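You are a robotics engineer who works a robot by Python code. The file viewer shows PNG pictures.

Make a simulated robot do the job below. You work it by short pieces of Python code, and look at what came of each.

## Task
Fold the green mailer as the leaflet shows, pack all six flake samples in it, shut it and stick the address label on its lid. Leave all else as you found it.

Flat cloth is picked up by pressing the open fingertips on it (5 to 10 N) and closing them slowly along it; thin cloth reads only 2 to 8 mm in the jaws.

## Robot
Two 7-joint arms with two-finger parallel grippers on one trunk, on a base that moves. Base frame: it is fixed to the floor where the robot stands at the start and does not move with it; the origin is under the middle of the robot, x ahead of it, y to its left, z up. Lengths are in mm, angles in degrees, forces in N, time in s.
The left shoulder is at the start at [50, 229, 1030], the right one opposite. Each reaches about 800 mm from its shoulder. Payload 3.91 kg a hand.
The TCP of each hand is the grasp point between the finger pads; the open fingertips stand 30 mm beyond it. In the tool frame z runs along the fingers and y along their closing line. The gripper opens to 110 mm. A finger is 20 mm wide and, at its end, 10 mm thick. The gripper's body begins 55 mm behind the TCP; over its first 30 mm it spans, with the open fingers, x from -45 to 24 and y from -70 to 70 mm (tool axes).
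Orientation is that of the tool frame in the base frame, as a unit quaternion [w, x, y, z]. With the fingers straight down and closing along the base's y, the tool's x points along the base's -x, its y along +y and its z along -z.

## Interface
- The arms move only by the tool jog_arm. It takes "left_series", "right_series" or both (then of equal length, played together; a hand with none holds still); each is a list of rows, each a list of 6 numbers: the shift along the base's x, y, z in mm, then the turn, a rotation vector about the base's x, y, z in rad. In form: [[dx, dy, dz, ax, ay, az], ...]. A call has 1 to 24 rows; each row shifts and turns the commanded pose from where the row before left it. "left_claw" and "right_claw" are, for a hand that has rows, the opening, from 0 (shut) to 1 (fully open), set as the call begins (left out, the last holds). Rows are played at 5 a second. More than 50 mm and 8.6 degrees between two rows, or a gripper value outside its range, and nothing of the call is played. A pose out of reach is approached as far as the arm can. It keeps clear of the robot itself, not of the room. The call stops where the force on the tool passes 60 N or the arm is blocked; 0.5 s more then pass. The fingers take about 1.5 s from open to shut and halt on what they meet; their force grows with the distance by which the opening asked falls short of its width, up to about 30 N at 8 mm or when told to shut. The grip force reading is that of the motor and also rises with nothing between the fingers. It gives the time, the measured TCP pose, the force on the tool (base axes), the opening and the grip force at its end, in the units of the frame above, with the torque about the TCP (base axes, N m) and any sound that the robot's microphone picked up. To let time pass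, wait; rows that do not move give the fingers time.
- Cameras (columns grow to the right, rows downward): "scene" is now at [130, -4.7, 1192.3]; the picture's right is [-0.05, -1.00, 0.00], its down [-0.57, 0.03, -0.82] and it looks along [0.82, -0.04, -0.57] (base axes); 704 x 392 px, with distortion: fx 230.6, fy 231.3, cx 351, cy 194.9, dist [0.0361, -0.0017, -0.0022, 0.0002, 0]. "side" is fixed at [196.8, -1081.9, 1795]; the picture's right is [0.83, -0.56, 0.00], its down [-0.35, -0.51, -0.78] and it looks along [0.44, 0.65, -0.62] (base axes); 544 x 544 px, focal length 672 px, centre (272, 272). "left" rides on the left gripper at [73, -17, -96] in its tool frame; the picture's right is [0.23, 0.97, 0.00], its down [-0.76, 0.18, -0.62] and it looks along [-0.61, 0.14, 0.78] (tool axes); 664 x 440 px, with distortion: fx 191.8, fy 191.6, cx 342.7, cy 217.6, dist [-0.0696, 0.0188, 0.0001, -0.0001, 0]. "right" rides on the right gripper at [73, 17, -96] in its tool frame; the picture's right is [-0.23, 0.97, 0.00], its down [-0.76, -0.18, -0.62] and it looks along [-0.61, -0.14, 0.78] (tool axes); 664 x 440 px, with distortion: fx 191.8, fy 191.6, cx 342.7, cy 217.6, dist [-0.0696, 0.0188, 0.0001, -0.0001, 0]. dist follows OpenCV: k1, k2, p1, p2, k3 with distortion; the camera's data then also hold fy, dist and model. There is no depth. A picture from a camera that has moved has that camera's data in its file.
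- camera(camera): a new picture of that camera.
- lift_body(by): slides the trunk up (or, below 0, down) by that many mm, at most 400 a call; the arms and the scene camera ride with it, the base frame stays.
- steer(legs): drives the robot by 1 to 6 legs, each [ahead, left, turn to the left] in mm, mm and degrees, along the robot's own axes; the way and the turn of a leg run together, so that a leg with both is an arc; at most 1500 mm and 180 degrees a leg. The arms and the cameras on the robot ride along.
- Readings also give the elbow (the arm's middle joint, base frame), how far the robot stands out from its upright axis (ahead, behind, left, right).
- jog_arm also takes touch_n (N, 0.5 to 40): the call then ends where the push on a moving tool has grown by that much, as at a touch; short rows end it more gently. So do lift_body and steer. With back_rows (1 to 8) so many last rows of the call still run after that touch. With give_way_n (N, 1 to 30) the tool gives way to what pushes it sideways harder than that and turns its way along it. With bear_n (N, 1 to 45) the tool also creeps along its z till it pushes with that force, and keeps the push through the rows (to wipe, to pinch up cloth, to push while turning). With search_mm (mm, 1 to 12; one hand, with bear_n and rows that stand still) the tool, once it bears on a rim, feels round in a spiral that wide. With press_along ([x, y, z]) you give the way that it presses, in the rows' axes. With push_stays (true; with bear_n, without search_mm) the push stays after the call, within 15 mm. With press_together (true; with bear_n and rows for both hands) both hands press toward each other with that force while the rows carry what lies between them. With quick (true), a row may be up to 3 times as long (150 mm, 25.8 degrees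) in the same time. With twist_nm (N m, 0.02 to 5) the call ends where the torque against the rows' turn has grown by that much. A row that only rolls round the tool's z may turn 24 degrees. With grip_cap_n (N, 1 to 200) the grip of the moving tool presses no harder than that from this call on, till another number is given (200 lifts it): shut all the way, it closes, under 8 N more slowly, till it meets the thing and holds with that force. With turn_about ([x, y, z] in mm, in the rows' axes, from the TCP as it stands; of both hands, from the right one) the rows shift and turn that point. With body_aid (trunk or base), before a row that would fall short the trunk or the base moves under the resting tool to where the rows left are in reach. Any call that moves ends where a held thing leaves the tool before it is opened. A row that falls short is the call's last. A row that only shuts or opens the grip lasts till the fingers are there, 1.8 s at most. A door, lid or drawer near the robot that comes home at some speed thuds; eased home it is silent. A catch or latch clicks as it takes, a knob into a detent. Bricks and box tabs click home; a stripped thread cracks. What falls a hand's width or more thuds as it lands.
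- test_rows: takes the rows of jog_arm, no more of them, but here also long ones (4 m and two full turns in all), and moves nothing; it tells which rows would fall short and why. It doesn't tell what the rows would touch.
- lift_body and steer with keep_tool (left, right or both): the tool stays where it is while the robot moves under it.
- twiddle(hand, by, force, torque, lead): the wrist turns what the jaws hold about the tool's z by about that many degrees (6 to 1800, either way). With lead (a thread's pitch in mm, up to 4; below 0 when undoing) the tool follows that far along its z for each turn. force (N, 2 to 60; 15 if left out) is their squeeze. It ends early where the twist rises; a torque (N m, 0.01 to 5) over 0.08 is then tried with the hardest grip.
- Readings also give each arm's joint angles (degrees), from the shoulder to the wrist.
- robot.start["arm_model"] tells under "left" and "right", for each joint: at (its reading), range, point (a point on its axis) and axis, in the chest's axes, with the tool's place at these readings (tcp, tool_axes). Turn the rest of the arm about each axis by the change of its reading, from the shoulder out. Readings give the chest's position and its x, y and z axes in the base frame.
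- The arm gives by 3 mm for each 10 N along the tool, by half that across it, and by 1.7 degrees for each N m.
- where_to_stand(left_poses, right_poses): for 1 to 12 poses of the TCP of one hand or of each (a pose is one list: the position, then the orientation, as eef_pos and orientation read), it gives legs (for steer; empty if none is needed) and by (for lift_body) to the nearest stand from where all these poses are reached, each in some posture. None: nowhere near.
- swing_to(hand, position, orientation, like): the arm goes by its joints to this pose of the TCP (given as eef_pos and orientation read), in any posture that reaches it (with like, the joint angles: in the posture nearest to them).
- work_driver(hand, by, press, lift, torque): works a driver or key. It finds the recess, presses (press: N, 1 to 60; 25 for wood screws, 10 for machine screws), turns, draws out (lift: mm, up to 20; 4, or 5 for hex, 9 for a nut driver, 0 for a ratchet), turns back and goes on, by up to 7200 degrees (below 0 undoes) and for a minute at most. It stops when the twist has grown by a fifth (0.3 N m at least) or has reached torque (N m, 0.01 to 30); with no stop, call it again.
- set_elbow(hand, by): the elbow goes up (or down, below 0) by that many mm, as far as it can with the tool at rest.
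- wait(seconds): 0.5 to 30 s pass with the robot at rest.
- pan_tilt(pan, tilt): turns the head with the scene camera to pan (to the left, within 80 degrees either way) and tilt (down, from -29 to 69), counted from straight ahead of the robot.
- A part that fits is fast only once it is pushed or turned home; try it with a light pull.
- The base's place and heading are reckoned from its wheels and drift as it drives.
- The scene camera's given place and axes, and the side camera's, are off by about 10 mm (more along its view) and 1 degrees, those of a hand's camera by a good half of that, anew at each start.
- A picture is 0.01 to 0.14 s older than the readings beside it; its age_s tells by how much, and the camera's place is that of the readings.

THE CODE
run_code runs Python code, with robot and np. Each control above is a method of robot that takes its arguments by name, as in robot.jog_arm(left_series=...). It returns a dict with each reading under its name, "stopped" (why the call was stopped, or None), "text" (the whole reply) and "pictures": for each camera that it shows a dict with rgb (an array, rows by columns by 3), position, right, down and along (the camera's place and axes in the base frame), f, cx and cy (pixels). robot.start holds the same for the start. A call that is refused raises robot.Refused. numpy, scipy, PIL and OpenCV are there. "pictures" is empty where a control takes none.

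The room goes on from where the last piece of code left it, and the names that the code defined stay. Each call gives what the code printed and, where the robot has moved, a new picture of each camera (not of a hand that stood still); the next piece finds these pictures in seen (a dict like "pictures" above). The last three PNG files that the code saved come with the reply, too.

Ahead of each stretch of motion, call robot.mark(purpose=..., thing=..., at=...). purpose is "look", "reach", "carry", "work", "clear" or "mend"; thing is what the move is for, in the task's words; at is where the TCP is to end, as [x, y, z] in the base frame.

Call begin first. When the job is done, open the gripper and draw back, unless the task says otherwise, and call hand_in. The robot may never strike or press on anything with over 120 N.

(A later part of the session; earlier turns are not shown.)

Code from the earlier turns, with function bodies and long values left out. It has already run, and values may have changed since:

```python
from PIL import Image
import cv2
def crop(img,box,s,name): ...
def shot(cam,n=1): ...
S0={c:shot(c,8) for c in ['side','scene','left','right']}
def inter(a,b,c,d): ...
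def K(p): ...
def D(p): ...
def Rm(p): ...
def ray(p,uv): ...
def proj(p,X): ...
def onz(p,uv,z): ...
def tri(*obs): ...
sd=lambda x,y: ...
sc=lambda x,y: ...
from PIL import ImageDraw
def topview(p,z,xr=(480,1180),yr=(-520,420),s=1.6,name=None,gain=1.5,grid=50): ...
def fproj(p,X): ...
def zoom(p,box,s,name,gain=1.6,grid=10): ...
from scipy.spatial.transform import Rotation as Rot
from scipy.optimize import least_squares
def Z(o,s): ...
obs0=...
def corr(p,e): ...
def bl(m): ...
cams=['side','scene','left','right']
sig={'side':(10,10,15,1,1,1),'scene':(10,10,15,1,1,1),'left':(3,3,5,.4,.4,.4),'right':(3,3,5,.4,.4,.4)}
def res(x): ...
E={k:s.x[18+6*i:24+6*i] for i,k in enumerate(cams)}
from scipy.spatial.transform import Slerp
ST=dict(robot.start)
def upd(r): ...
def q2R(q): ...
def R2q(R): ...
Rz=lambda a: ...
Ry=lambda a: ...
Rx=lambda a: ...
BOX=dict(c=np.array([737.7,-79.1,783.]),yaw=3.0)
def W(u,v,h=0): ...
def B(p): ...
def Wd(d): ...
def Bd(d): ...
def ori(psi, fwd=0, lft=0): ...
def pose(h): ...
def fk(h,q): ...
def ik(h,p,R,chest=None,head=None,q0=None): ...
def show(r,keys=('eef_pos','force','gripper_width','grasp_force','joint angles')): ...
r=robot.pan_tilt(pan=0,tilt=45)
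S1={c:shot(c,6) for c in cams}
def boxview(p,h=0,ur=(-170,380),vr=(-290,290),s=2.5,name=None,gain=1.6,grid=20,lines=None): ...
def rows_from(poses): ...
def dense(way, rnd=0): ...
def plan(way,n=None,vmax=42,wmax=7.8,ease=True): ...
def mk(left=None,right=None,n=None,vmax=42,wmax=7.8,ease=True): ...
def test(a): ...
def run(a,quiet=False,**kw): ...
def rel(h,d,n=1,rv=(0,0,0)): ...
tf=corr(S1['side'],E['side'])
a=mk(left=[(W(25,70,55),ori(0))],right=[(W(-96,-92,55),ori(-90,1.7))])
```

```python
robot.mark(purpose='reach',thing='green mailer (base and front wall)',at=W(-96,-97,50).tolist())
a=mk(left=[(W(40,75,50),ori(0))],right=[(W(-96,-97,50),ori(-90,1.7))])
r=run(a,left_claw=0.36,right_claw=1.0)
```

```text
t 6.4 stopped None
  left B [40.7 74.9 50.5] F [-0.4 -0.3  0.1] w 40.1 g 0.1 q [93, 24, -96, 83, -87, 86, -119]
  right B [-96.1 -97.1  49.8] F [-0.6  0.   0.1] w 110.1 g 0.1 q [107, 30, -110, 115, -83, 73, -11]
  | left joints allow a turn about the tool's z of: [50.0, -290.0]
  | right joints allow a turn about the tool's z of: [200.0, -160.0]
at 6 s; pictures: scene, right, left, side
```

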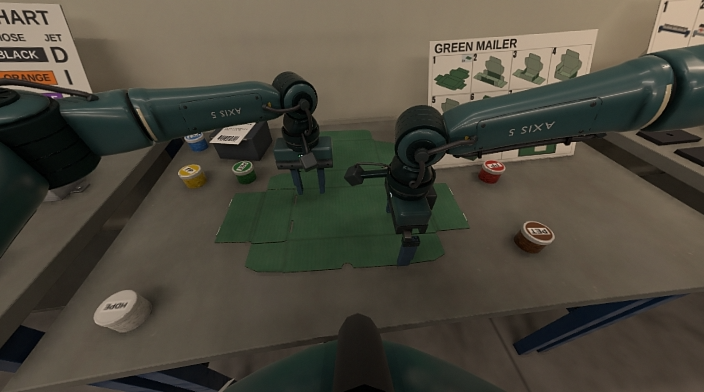

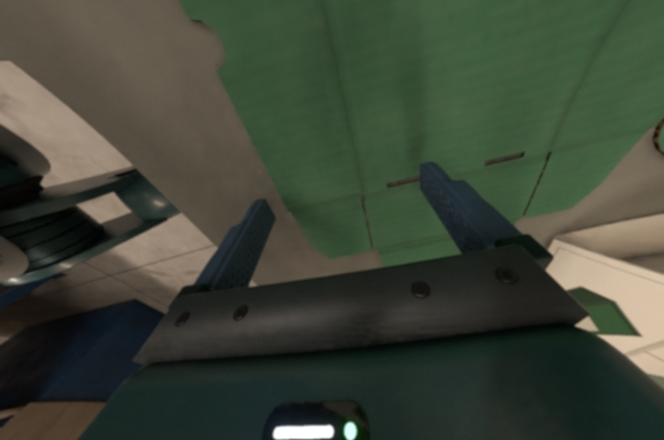

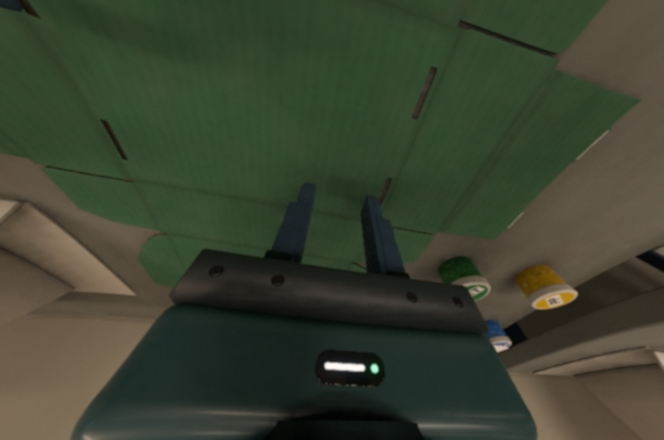

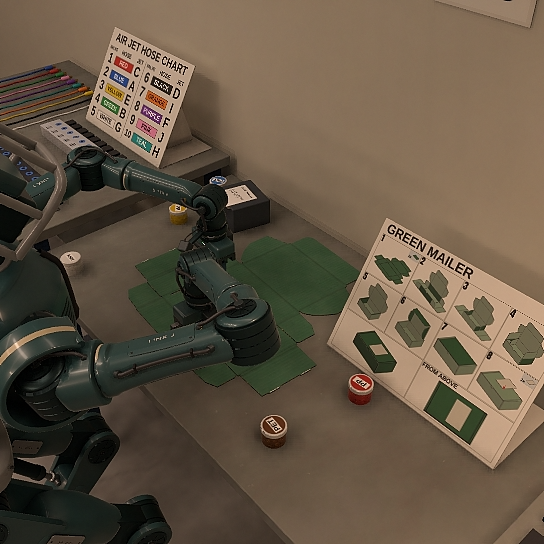

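```python
S2={c:shot(c,4) for c in cams}; ST2=dict(ST)
robot.mark(purpose='work',thing='green mailer (hold the base down)',at=W(40,75,30).tolist())
a=rel('left',(0,0,-12),3); a['left_series']+=rel('left',(0,0,-18),15)['left_series']
r=run(a,touch_n=4)
r=run(rel('left',(0,0,0),5),bear_n=20,push_stays=True)
print(r['left_eef_pos'],r['left_force'])
for k,n in zip(['left','right'],'ab'): boxview(corr(S2[k],E[k]),name=n+'.png',ur=(-170,170),vr=(-220,280),s=3)
```

```text
t 9.5 stopped stopped in row 13 (left hand): the force on the tool changed by as much as was asked; the commanded pose now lies on the row's line, as far along as the tool got
  left B [39.3 76.8 30.5] F [-0.3  0.8  0.1] w 40.1 g 0.0 q [91, 24, -96, 83, -88, 84, -119]
  right B [-96.1 -97.1  50.2] F [ 0.9 -0.7  1. ] w 110.1 g 0.0 q [107, 30, -110, 115, -83, 73, -11]
  | left joints allow a turn about the tool's z of: [50.0, -290.0]
  | stopped in row 13 (left hand): the force on the tool changed by as much as was asked; the commanded pose now lies on the row's line, as far along as the tool got
t 10.7 stopped None
  left B [39.1 76.8 30.3] F [-0.3  3.1 20.8] w 40.1 g 0.5 q [91, 24, -96, 83, -89, 84, -119]
  right B [-97.  -98.   49.8] F [-0.3  0.9 -0.6] w 110.1 g 0.1 q [107, 30, -110, 115, -83, 73, -11]
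  | left joints allow a turn about the tool's z of: [50.0, -290.0]
[772.5, 3.1, 813.3] [-0.5, 3.1, 20.8]
at 11 s; pictures: scene, left, side, a.png, b.png
```

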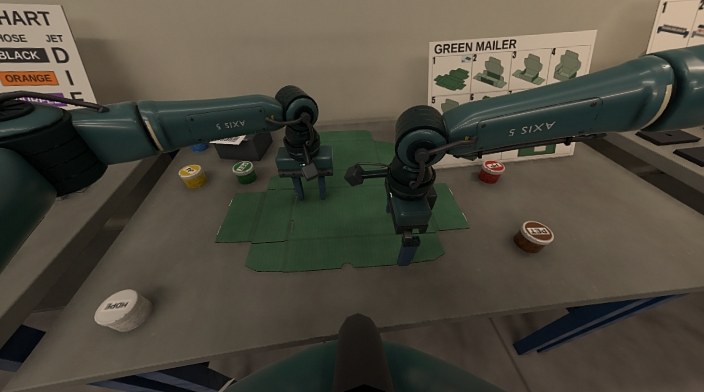

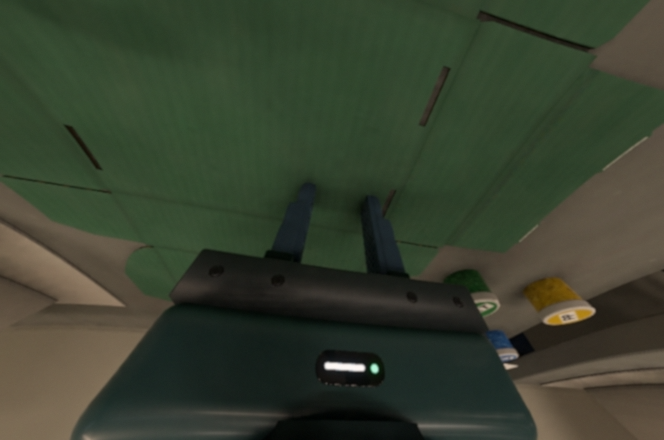

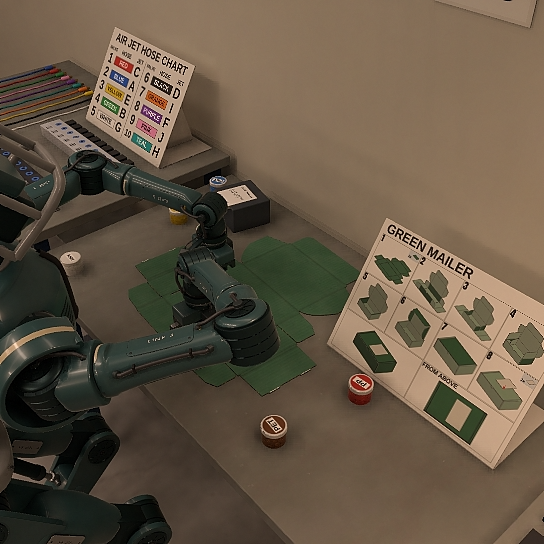

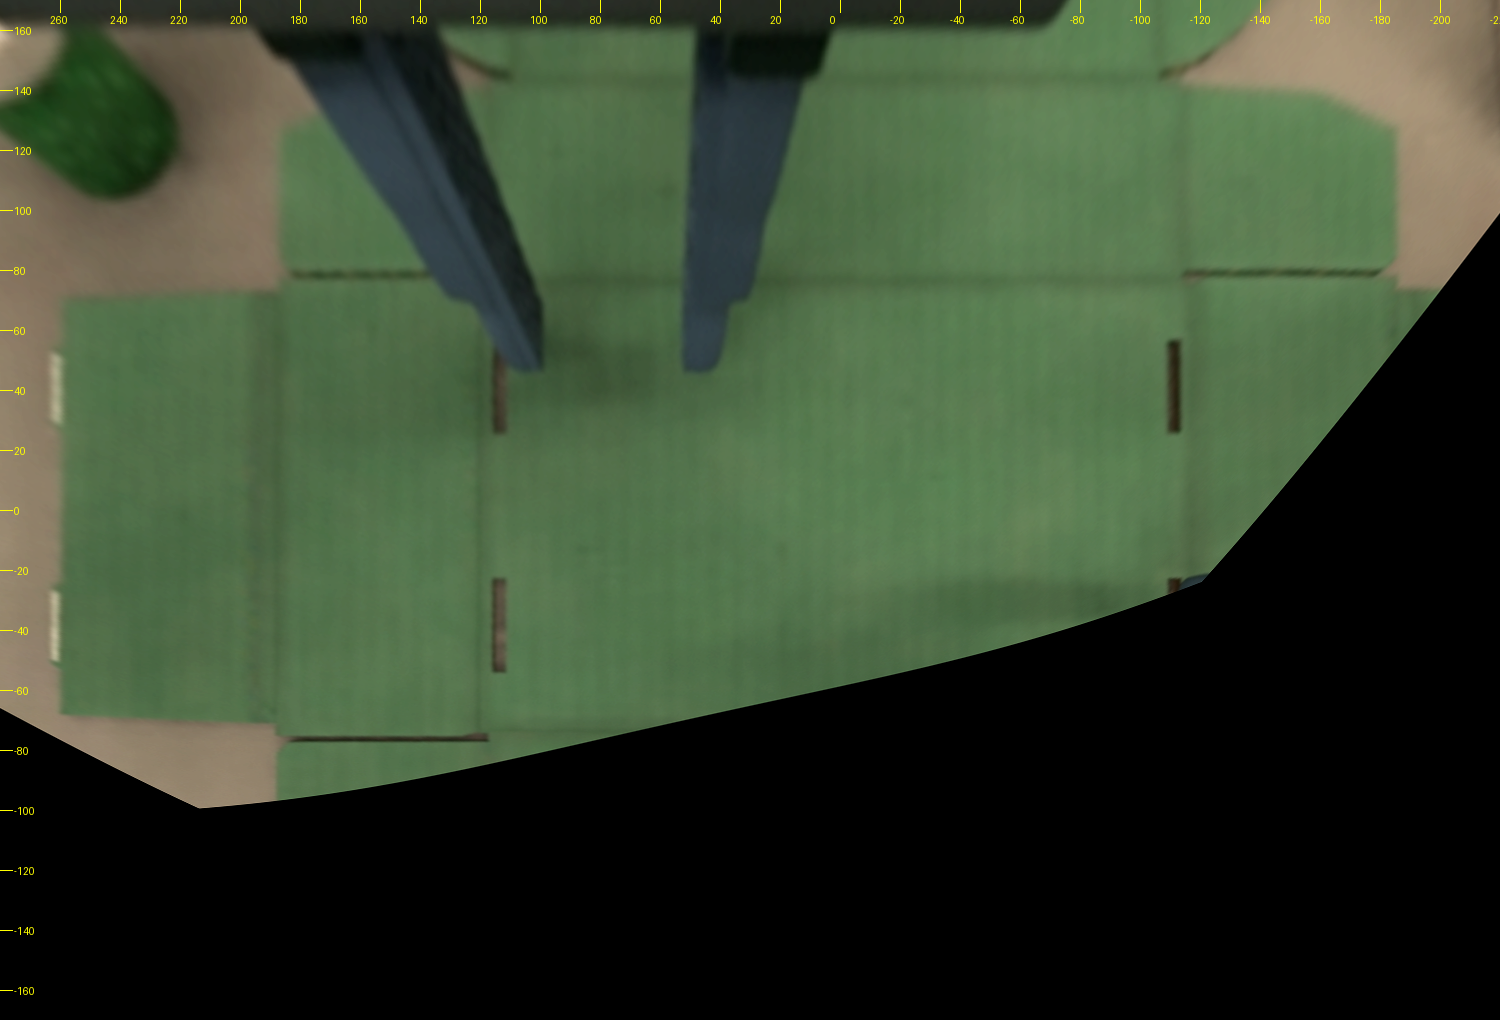

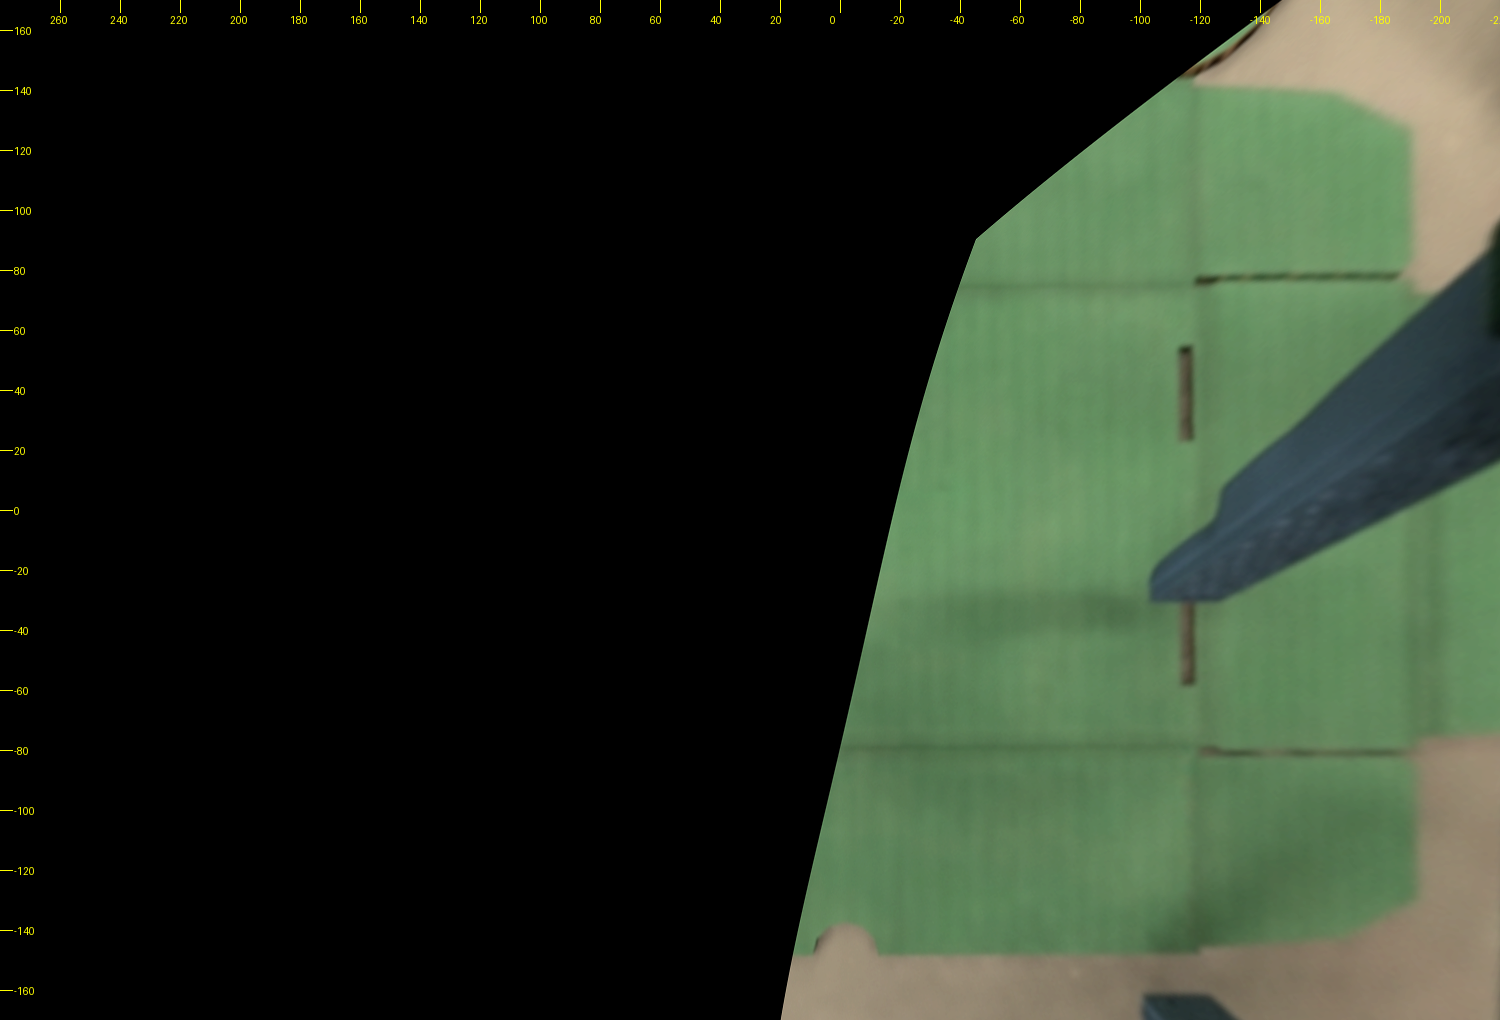

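```python
ims=[zoom(S2['right'],(235,180,295,240),10,None,2.2),zoom(S2['right'],(400,145,460,205),10,None,2.2),zoom(S1['left'],(235,160,295,220),10,None,2.2),zoom(S1['left'],(380,190,440,250),10,None,2.2)]
def tile(ims,name,cols=2):
    w=max(i.width for i in ims);h=max(i.height for i in ims);rows=-(-len(ims)//cols)
    T=Image.new('RGB',(w*cols,h*rows))
    for i,im in enumerate(ims): T.paste(im,((i%cols)*w,(i//cols)*h))
    T.save(name)
tile(ims,'a.png')
```

```text
at 11 s; pictures: a.png
```

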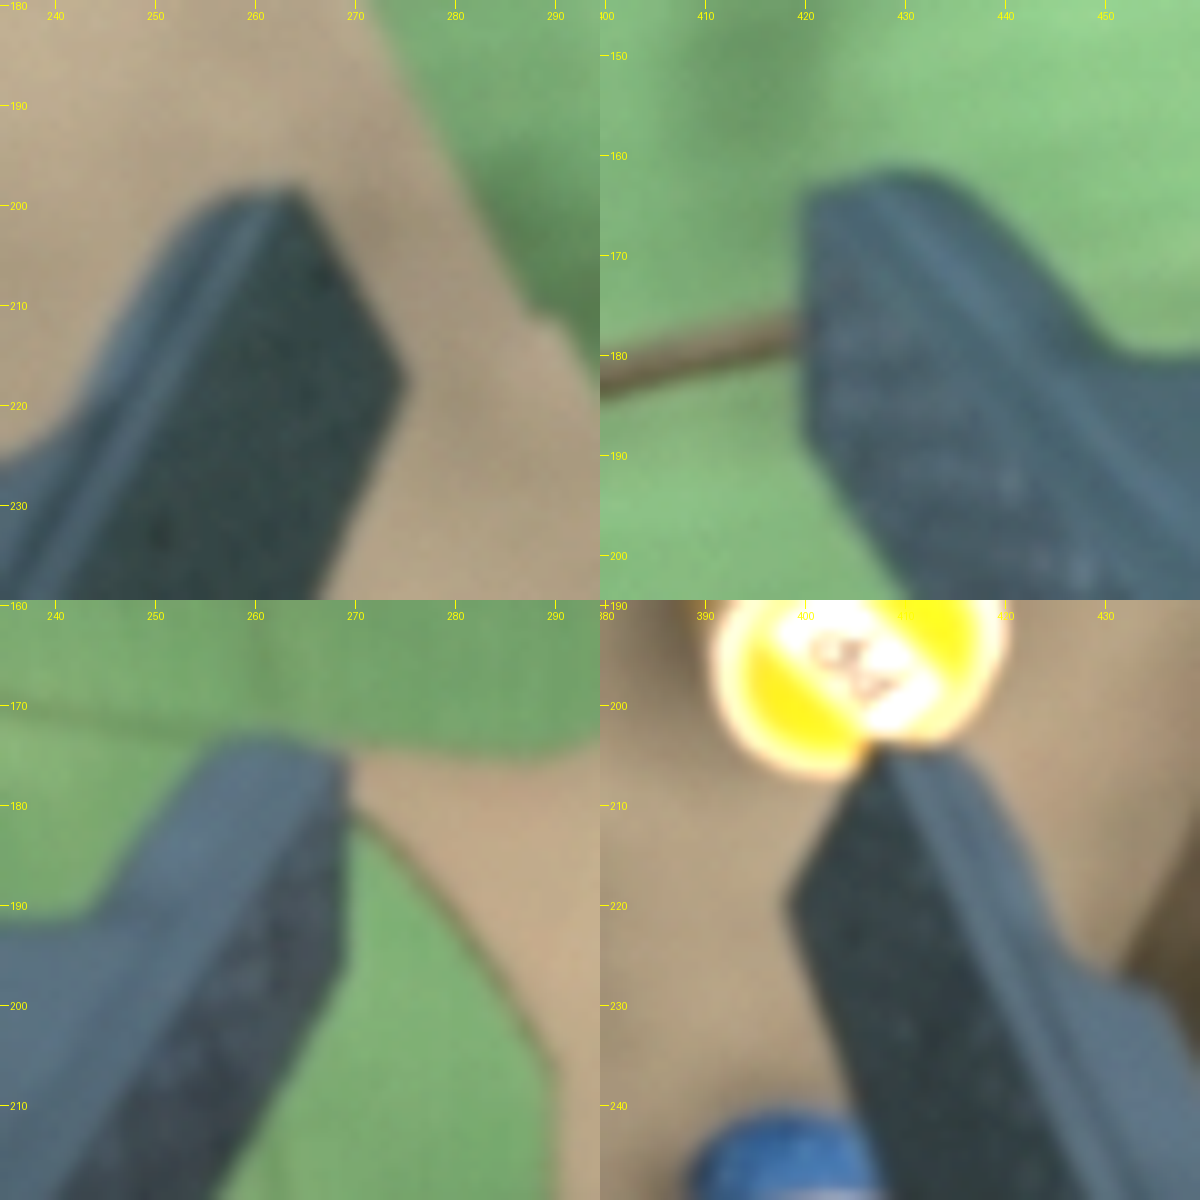

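```python
def unrect(p,px,py,ur1,vr1,s,h=0,box=None):
    box=box or BOX
    return fproj(p,box['c']+Rz(box['yaw']).apply([ur1-(py-.5)/s,vr1-(px-.5)/s,h]))[0]
boxA=dict(c=np.array([737.7,-79.1,783.]),yaw=3.0)
def U(S,k,d,ur1,vr1,s,box): return {n:unrect(corr(S[k],E[k]),*v,ur1,vr1,s,0,box) for n,v in d.items()}
views=[]
for k in cams: views.append((k,S0[k],obs0[k],0))
views.append(('scene',S1['scene'],U(S1,'scene',dict(sLF=(432,1052),sLB=(431,851),sRB=(1000,850),sRF=(1003,1053),FL=(417,1144),BL=(416,760),BR=(1014,758),FR=(1012,1143),iLF=(59,1132),iLB=(58,773),iRF=(1373,1128),iRB=(1371,775),wL=(424,1315),wR=(1010,1313),hL=(439,590),hR=(986,589),tL=(440,218),tR=(984,218),notch=(719,1290)),380,290,2.5,boxA),1))
views.append(('left',S1['left'],U(S1,'left',dict(sLF=(431,1048),sLB=(431,846),sRB=(1002,845),BL=(415,755),BR=(1015,755),iLF=(59,1122),iLB=(59,773),hR=(987,583),tR=(987,214),tL=(441,214)),380,290,2.5,boxA),1))
views.append(('right',S1['right'],U(S1,'right',dict(sLF=(428,1051),sRB=(1000,846),sRF=(1002,1048),FL=(413,1144),FR=(1016,1140),BR=(1017,757),iLF=(54,1133),iLB=(53,775),iRF=(1377,1125),iRB=(1376,770),wL=(421,1316),wR=(1012,1313),notch=(716,1289)),380,290,2.5,boxA),1))
views.append(('left',S2['left'],U(S2,'left',dict(sLF=(499,625),sRB=(1174,386),iLF=(61,713),iLB=(64,297),hL=(512,78),hR=(1160,78),FL=(480,732),BR=(1193,280)),170,280,3,BOX),1))
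views.append(('right',S2['right'],U(S2,'right',dict(sRB=(1186,393),FR=(1205,747),wR=(1198,954),BR=(1203,286),notch=(846,924)),170,280,3,BOX),1))
fing=[('right',S2['right'],ST2,[((10,-55,30),(264.3,197.6)),((-10,-55,30),(275.6,217.5)),((10,55,30),(419.3,163.3)),((-10,55,30),(419.3,188.8))]),
 ('left',S0['left'],robot.start,[((10,-55,30),(269.6,175)),((-10,-55,30),(269.3,196)),((10,55,30),(406.8,203.3)),((-10,55,30),(397.5,219.8))])]
def bl2(m):
    M=bl([*m[:10],0,0,0,0]);M['notch']=(-m[0]-m[2]+m[10],0,0);return M
def res(x):
    M=bl2(x[7:18]);r=[]
    for k,p,o,ep in views:
        i=cams.index(k);q=corr(p,x[18+6*i:24+6*i])
        c=np.array([x[1+3*ep],x[2+3*ep],x[0]]);R=Rz(x[3+3*ep]).as_matrix()
        ks=list(o);X=np.array([M[j] for j in ks])@R.T+c
        r+=list(((fproj(q,X)-np.array([o[j] for j in ks]))/0.5).ravel())
    for k,p,st,L in fing:
        i=cams.index(k);q=corr(p,x[18+6*i:24+6*i])
        X=np.array(st[k+'_eef_pos'])+q2R(st[k+'_orientation']).apply([l[0] for l in L])
        r+=list(((fproj(q,X)-np.array([l[1] for l in L]))/0.5).ravel())
    for i,k in enumerate(cams): r+=list(x[18+6*i:24+6*i]/np.array(sig[k])/1.3)
    r.append((x[0]-783.3)/0.5)
    return np.array(r)
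x0=np.r_[783,737,-79,3,737,-76,3,77,119,68,40,114,70,263,109,146,69,10,np.concatenate([E[k] for k in cams])]
s=least_squares(res,x0,loss='soft_l1');sdv=np.sqrt(np.diag(np.linalg.inv(s.jac.T@s.jac)))
print(s.x[:7],sdv[:7]);print(dict(zip('a,b,h,su,sv,iu,iv,lv,ll,hb,n'.split(','),s.x[7:18].round(1).tolist())));print(s.x[18:].reshape(4,6).round(2).tolist(),np.sqrt(np.mean(s.fun**2)))
print(s.fun[-41:-25]*.5)
```

```text
[780.1 737.6 -78.9   3.1 734.9 -74.1   3.2] [0.6 0.8 0.7 0.1 0.4 0.3 0.1]
{'a': 77.2, 'b': 120.1, 'h': 67.9, 'su': 40.8, 'sv': 114.5, 'iu': 71.1, 'iv': 264.4, 'lv': 109.8, 'll': 149.1, 'hb': 68.9, 'n': 9.5}
[[7.4, 5.75, -13.56, -0.11, -0.0, 0.29], [-1.37, -2.36, -2.75, -0.17, -0.27, -0.83], [3.07, -5.19, -11.15, -0.01, 0.1, 0.07], [-0.83, -3.39, 7.67, -0.1, -0.51, -0.6]] 0.9741641412796568
[-0.5 -0.4  0.2  0.6 -0.1 -0.3 -0.2  0.2  1.1 -0.5  1.4  0.4 -0.2 -1.4
 -0.4  0.3]
at 11 s; pictures: none, as the robot has not moved
```

```python
def res(x):
    M=bl2(x[7:18]);r=[]
    for k,p,o,ep in views:
        i=cams.index(k);q=corr(p,x[18+6*i:24+6*i])
        c=np.array([x[1+3*ep],x[2+3*ep],x[0]]);R=Rz(x[3+3*ep]).as_matrix()
        ks=list(o);X=np.array([M[j] for j in ks])@R.T+c
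        r+=list(((fproj(q,X)-np.array([o[j] for j in ks]))/0.5).ravel())
    for k,p,st,L in fing:
        i=cams.index(k);q=corr(p,x[18+6*i:24+6*i])
        X=np.array(st[k+'_eef_pos'])+q2R(st[k+'_orientation']).apply([np.sign(l[0])*x[42:45] for l in L])
        r+=list(((fproj(q,X)-np.array([l[1] for l in L]))/0.5).ravel())
    for i,k in enumerate(cams): r+=list(x[18+6*i:24+6*i]/np.array(sig[k])/1.3)
    r.append((x[43]-55)/0.3)
    r.append((x[0]+x[44]-813.4)/wz)
    return np.array(r)
for wz in(100,0.2):
  s2=least_squares(res,np.r_[s.x,10,55,30]);x=s2.x
  print(x[:7],x[42:]);print(dict(zip('a,b,h,su,sv,iu,iv,lv,ll,hb,n'.split(','),x[7:18].round(1).tolist())));print(x[18:42].reshape(4,6).round(2).tolist(),np.sqrt(np.mean(s2.fun**2)))
```

```text
[783.2 737.7 -78.6   3.2 734.7 -74.    3.2] [ 9.6 55.2 26.7]
{'a': 77.3, 'b': 120.1, 'h': 67.9, 'su': 40.8, 'sv': 114.5, 'iu': 71.1, 'iv': 264.2, 'lv': 109.9, 'll': 148.7, 'hb': 69.1, 'n': 9.5}
[[7.87, 2.56, -14.84, -0.09, 0.02, 0.3], [-0.84, -3.48, -4.89, -0.27, -0.2, -0.82], [3.26, -3.19, -13.53, -0.07, 0.1, 0.13], [-0.72, -1.3, 5.09, -0.13, -0.51, -0.56]] 0.8356110164600101
[786.5 735.6 -77.3   3.3 733.7 -73.6   3.3] [ 9.6 55.8 26.5]
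{'a': 76.8, 'b': 119.5, 'h': 67.5, 'su': 40.6, 'sv': 113.9, 'iu': 70.7, 'iv': 263.0, 'lv': 109.3, 'll': 148.3, 'hb': 68.6, 'n': 10.1}
[[7.68, 0.75, -9.0, -0.1, 0.13, 0.37], [-0.3, -5.2, -5.18, -0.25, -0.09, -0.75], [3.29, -2.2, -15.92, -0.17, 0.03, 0.19], [-1.18, -0.85, 3.41, -0.05, -0.64, -0.57]] 0.917537902908331
at 11 s; pictures: none, as the robot has not moved
```

```python
S3={c:shot(c,8) for c in ['left','scene']};ST3=dict(ST)
E={k:least_squares(res,np.r_[s.x,10,55,30]).x[18+6*i:24+6*i] for i,k in enumerate(cams)} if False else E
tile([zoom(S3['left'],(285,170,335,220),14,None,3.0),zoom(S3['left'],(350,180,400,230),14,None,3.0)],'a.png')
zoom(S3['scene'],(280,165,345,215),18,'b.png',2.5)
zoom(S3['left'],(400,0,664,250),5,'c.png',2.2)
```

```text
at 11 s; pictures: a.png, b.png, c.png
```

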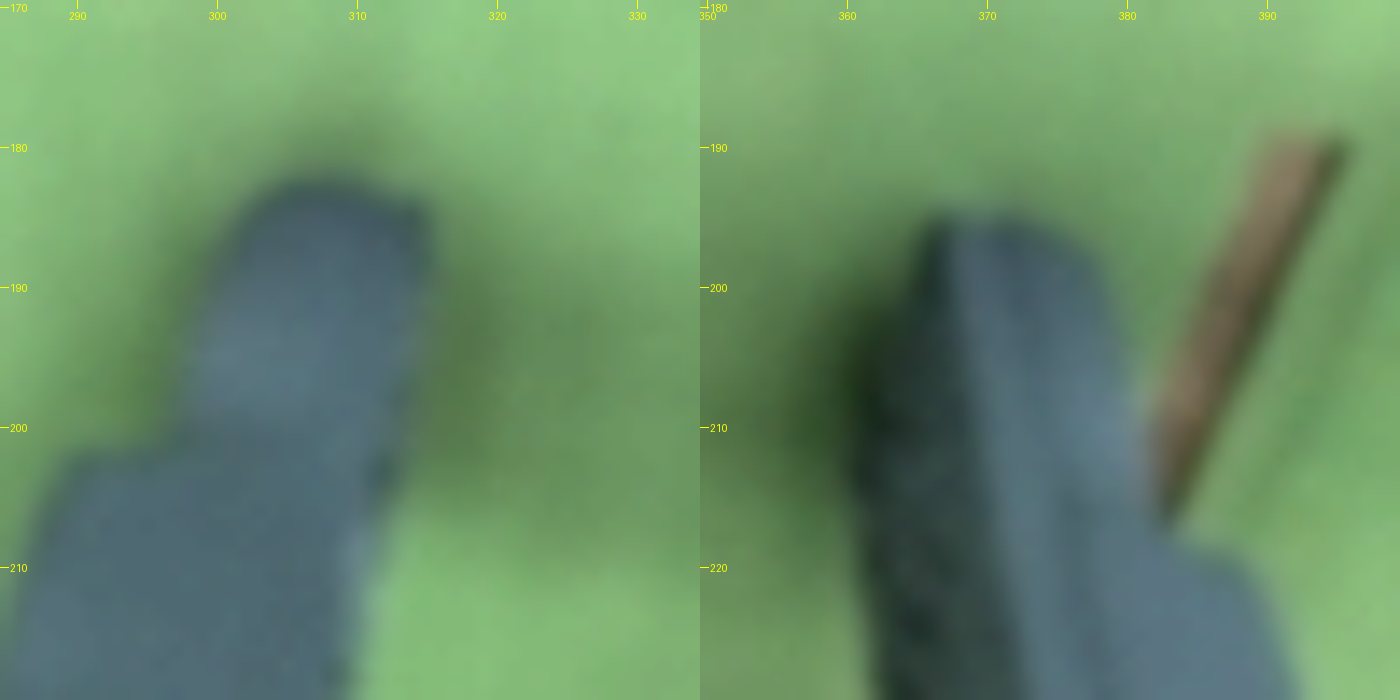

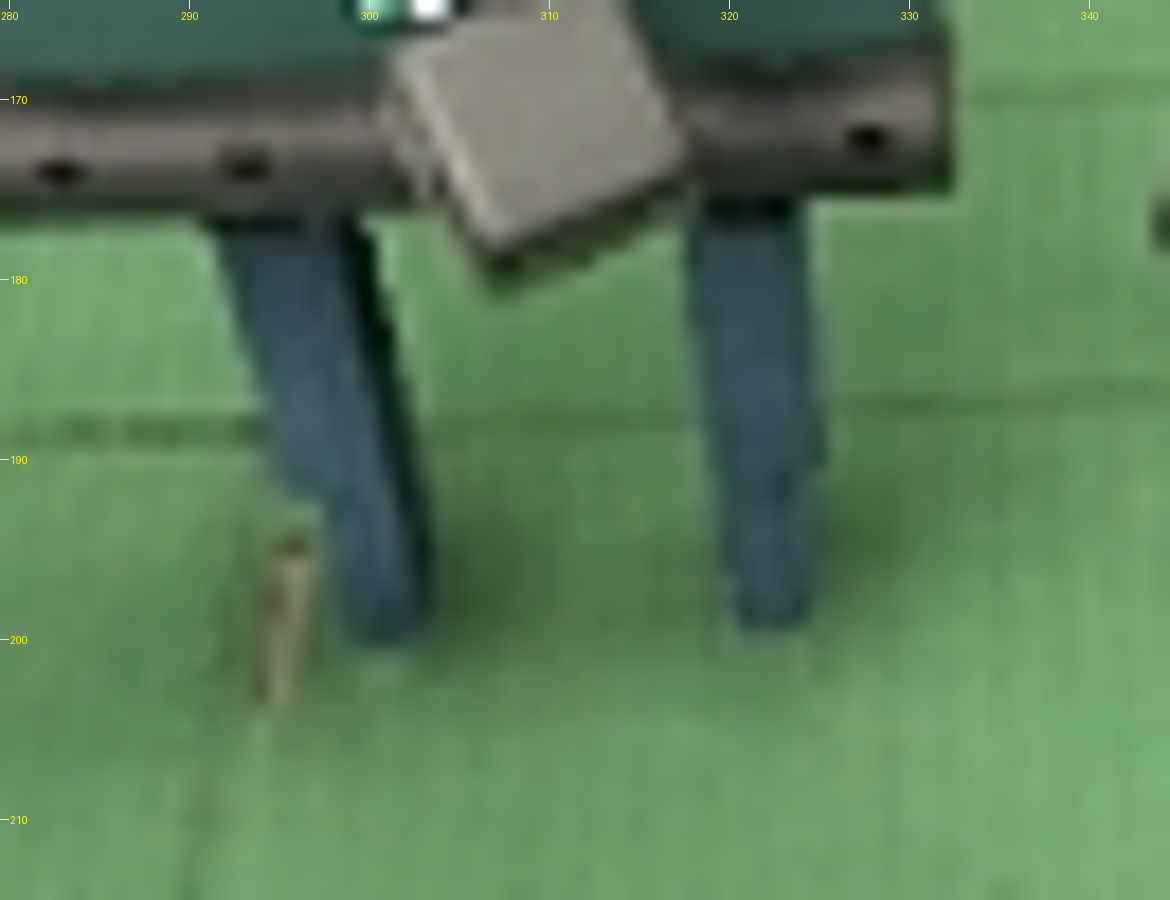

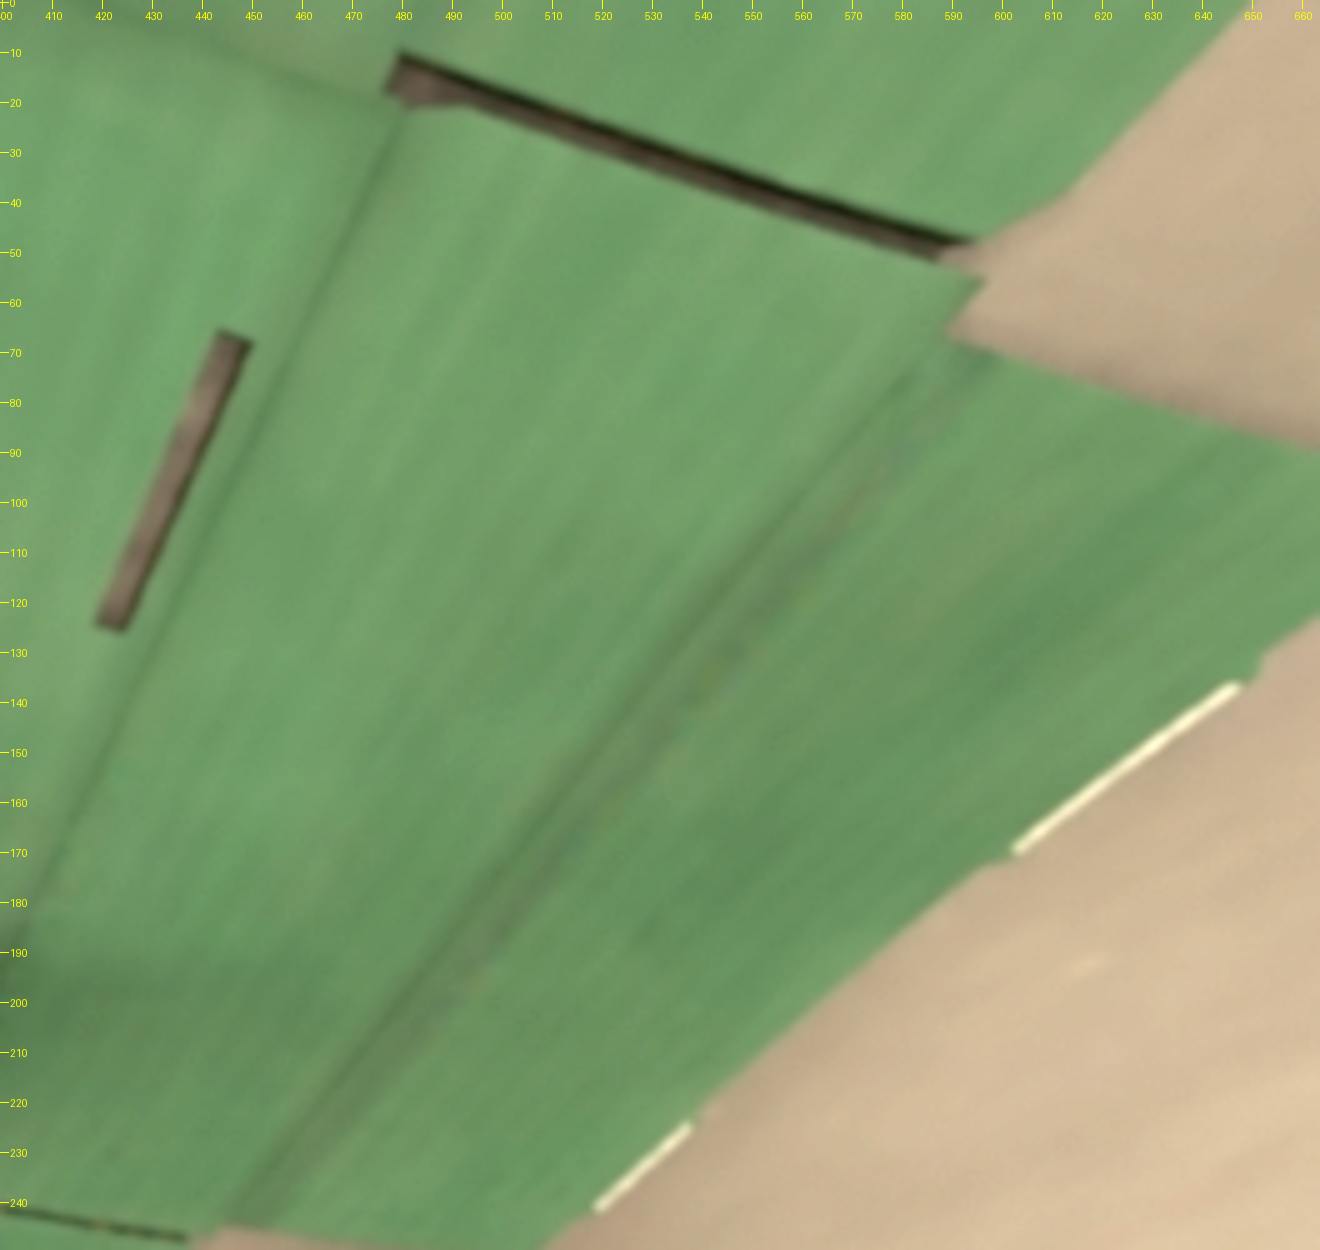

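```python
wz=100;x=least_squares(res,np.r_[s.x,10,55,30]).x
E={k:x[18+6*i:24+6*i] for i,k in enumerate(cams)}
BOX=dict(c=np.array([x[4],x[5],783.3]),yaw=float(x[6]))
def C(k,n=3): return corr(shot(k,n),E[k])
def tipinfo(h):
    p,R=pose(h);w=ST[h+'_gripper_width']/2
    return [B(p+R.apply([0,sg*w,30])) for sg in(-1,1)]
print(tipinfo('right'))
robot.mark(purpose='reach',thing='front wall of the mailer',at=W(-96,-97,30).tolist())
a=mk(right=[(W(-96.5,-97,36),ori(-90,1.7))],n=3); a['right_series']+=rel('right',(0,0,-9),15)['right_series']
r=run(a,touch_n=2.5);print(tipinfo('right'))
zoom(C('right'),(220,150,340,270),9,'a.png',2.2)
```

```text
[array([-148.6,  -99.1,   17.6]), array([-38.6, -99.8,  21.5])]
t 14.9 stopped stopped in row 18 (right hand): the force on the tool changed by as much as was asked; the commanded pose now lies on the row's line, as far along as the tool got
  left B [42.  74.8 30. ] F [-1.   3.  19.1] w 40.1 g 0.0 q [91, 24, -96, 83, -89, 84, -119]
  right B [-95.9 -96.3  28.7] F [0.  0.2 0.9] w 110.1 g 0.0 q [105, 29, -112, 115, -86, 72, -11]
  | right joints allow a turn about the tool's z of: [180.0, -160.0]
  | stopped in row 18 (right hand): the force on the tool changed by as much as was asked; the commanded pose now lies on the row's line, as far along as the tool got
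[array([-150.1,  -96.3,   -2.8]), array([-40. , -96.4,   0.2])]
at 15 s; pictures: scene, right, side, a.png
```

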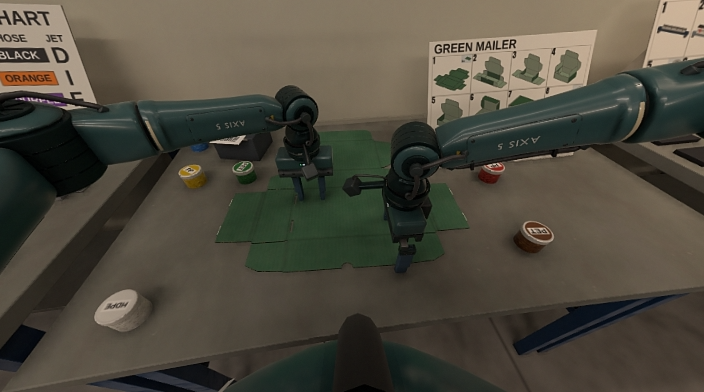

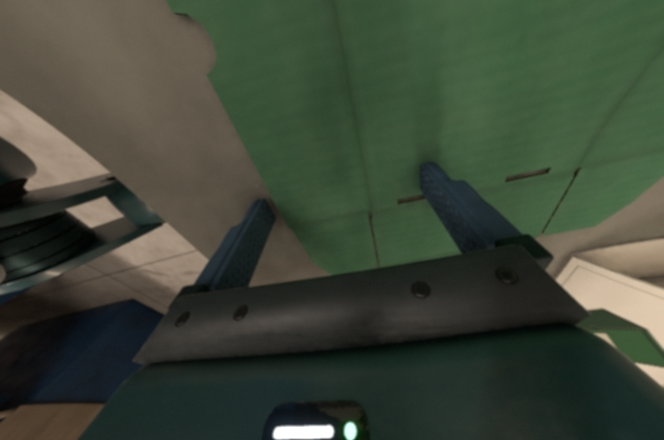

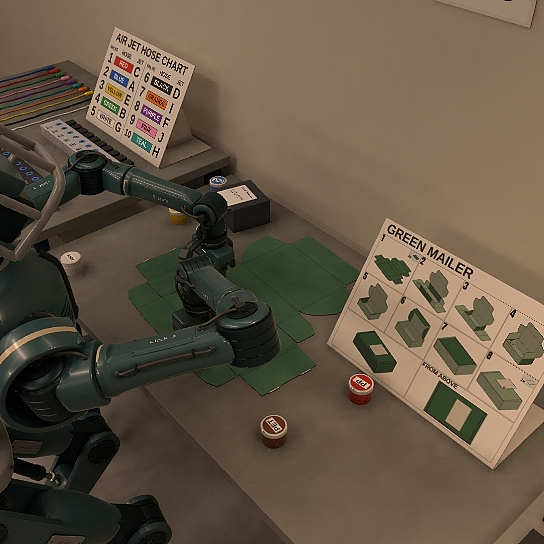

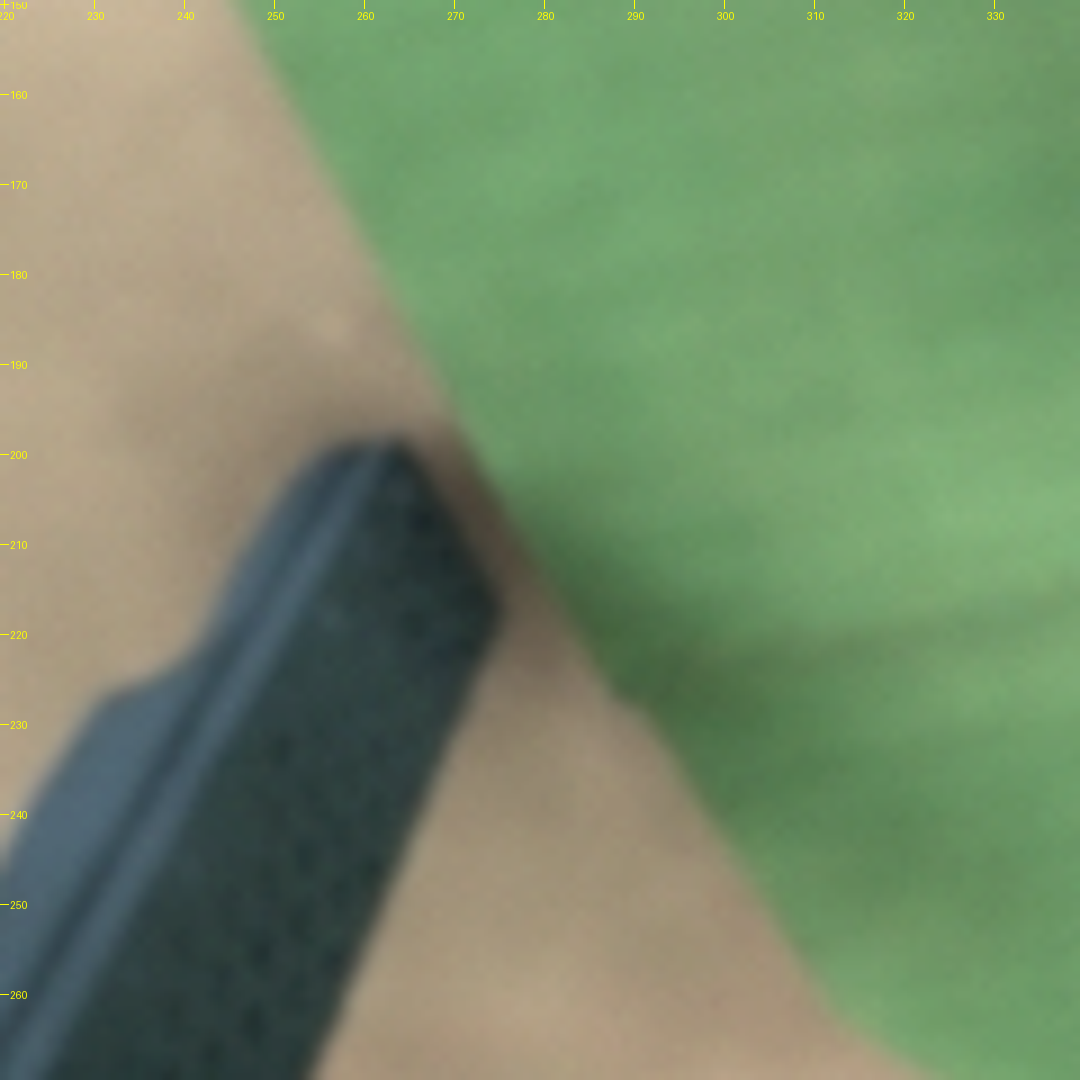

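```python
print(Bd(r['right_torque']).round(3).tolist())
r=run(rel('right',(0.5,0,0.6),2,(0,-1.0,0)),quiet=True)
r=run(rel('right',(0,0,0),5),bear_n=3);print(tipinfo('right'),Bd(r['right_torque']).round(3).tolist())
```

```text
[0.054, 0.077, 0.03]
t 17.2 stopped None
  left B [42.  74.8 30. ] F [ 0.7  2.6 19.5] w 40.1 g 0.2 q [91, 24, -96, 83, -89, 84, -119]
  right B [-95.6 -96.8  29.4] F [-0.8 -0.3  3.8] w 110.1 g 0.0 q [105, 29, -112, 115, -86, 71, -10]
  | right joints allow a turn about the tool's z of: [180.0, -160.0]
[array([-149.4,  -96.9,   -2.8]), array([-39.4, -96.7,   1.7])] [-0.026, 0.252, 0.0]
at 17 s; pictures: scene, side
```

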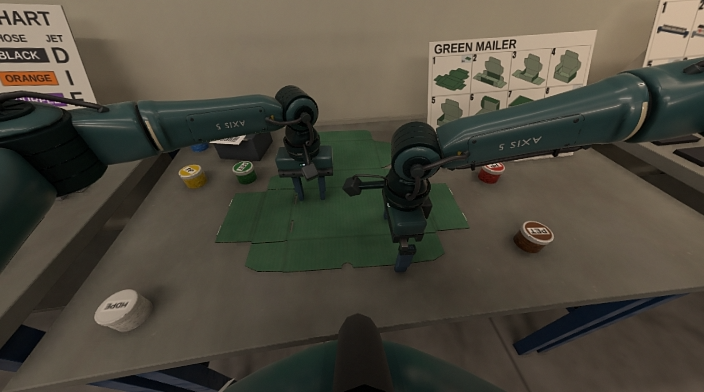

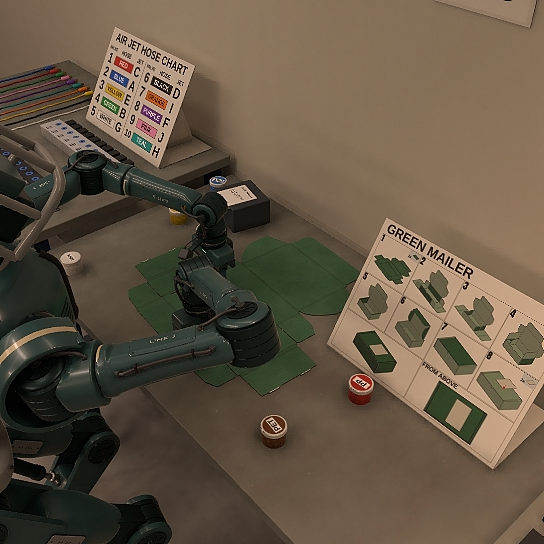

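```python
robot.mark(purpose='work',thing='front wall of the mailer (fold up)',at=W(-60,-97,75).tolist())
r=run(rel('right',(0,0,0.5),5),right_claw=0.78,grip_cap_n=5);print(tipinfo('right'),Bd(r['right_torque']).round(3).tolist())
zoom(C('right'),(220,150,340,270),9,'a.png',2.2)
```

```text
t 23.2 stopped None
  left B [42.6 74.7 30. ] F [ 1.   1.9 20. ] w 40.1 g 0.5 q [91, 24, -96, 82, -89, 84, -119]
  right B [-98.  -98.5  28. ] F [-7.5 -3.3  1.2] w 91.2 g 3.9 q [105, 30, -112, 115, -86, 72, -10]
  | right joints allow a turn about the tool's z of: [180.0, -160.0]
[array([-142.7,  -98.9,   -3.3]), array([-51.6, -98.1,  -0.7])] [-0.075, 0.275, 0.12]
at 23 s; pictures: scene, right, side, a.png
```

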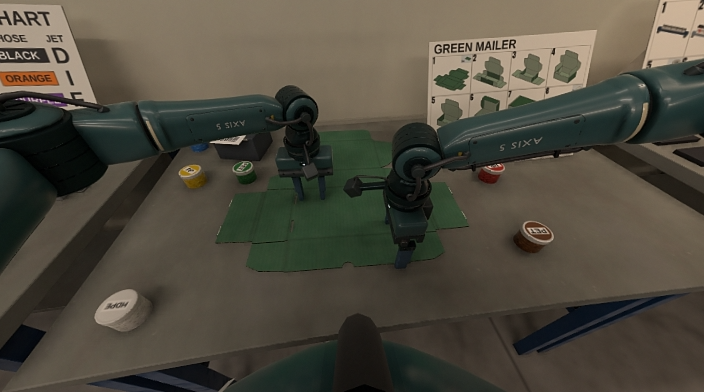

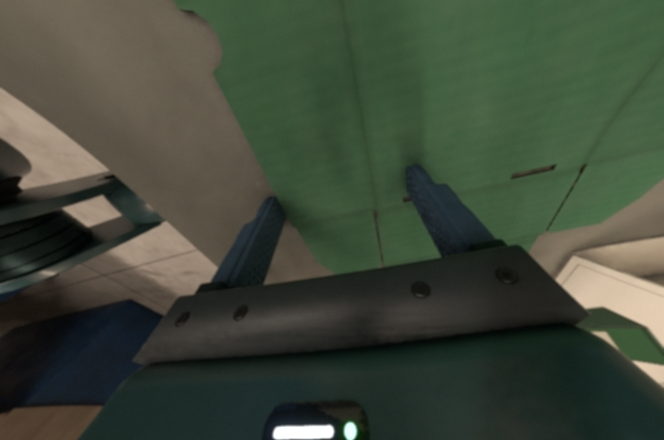

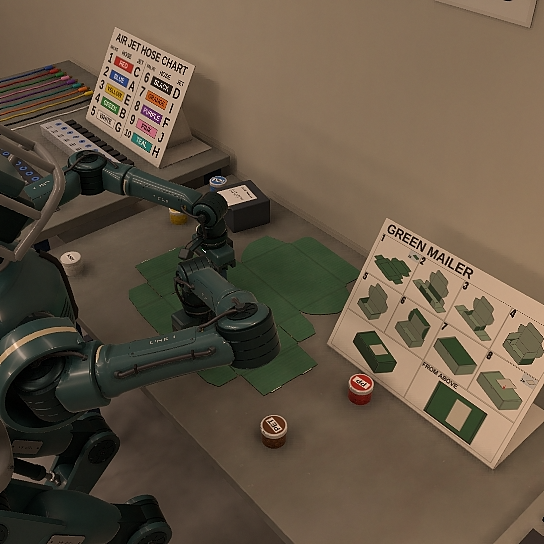

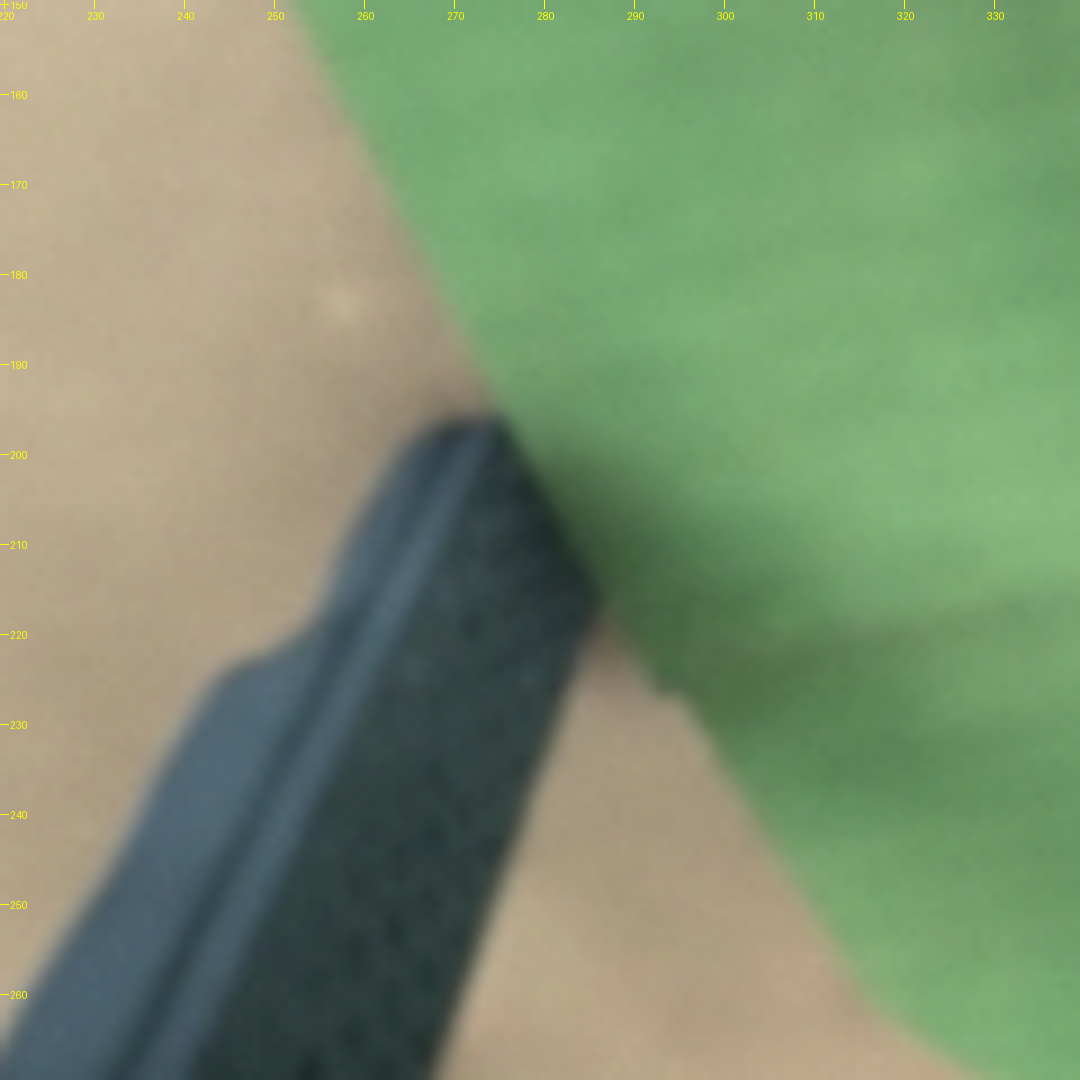

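```python
def arc_rows(h,Rr,angs,du=1,axis='u'):
    rows=[]
    for t0,t1 in zip(angs[:-1],angs[1:]):
        t0,t1=np.radians([t0,t1]);dx=du*Rr*(np.cos(t0)-np.cos(t1));dz=Rr*(np.sin(t1)-np.sin(t0))
        rows.append([*map(float,Wd([dx,0,dz] if axis=='u' else [0,dx,dz])),0.,0.,0.])
    return {h+'_series':rows}
r=run(arc_rows('right',68,[0,1.5,4,8,12,17,22,25]));print(tipinfo('right'),Bd(r['right_torque']).round(3).tolist())
```

```text
t 25.5 stopped None
  left B [43.8 74.6 29.2] F [ 1.4  1.  20.7] w 40.1 g 0.2 q [91, 24, -96, 82, -89, 84, -119]
  right B [-89.1 -97.4  57.1] F [-0.2  0.6 -0.6] w 89.8 g 0.0 q [107, 30, -109, 114, -83, 74, -12]
  | right joints allow a turn about the tool's z of: [200.0, -160.0]
[array([-132.6,  -97.6,   25. ]), array([-42.9, -97.4,  29.2])] [0.002, 0.03, 0.01]
at 26 s; pictures: scene, right, side
```

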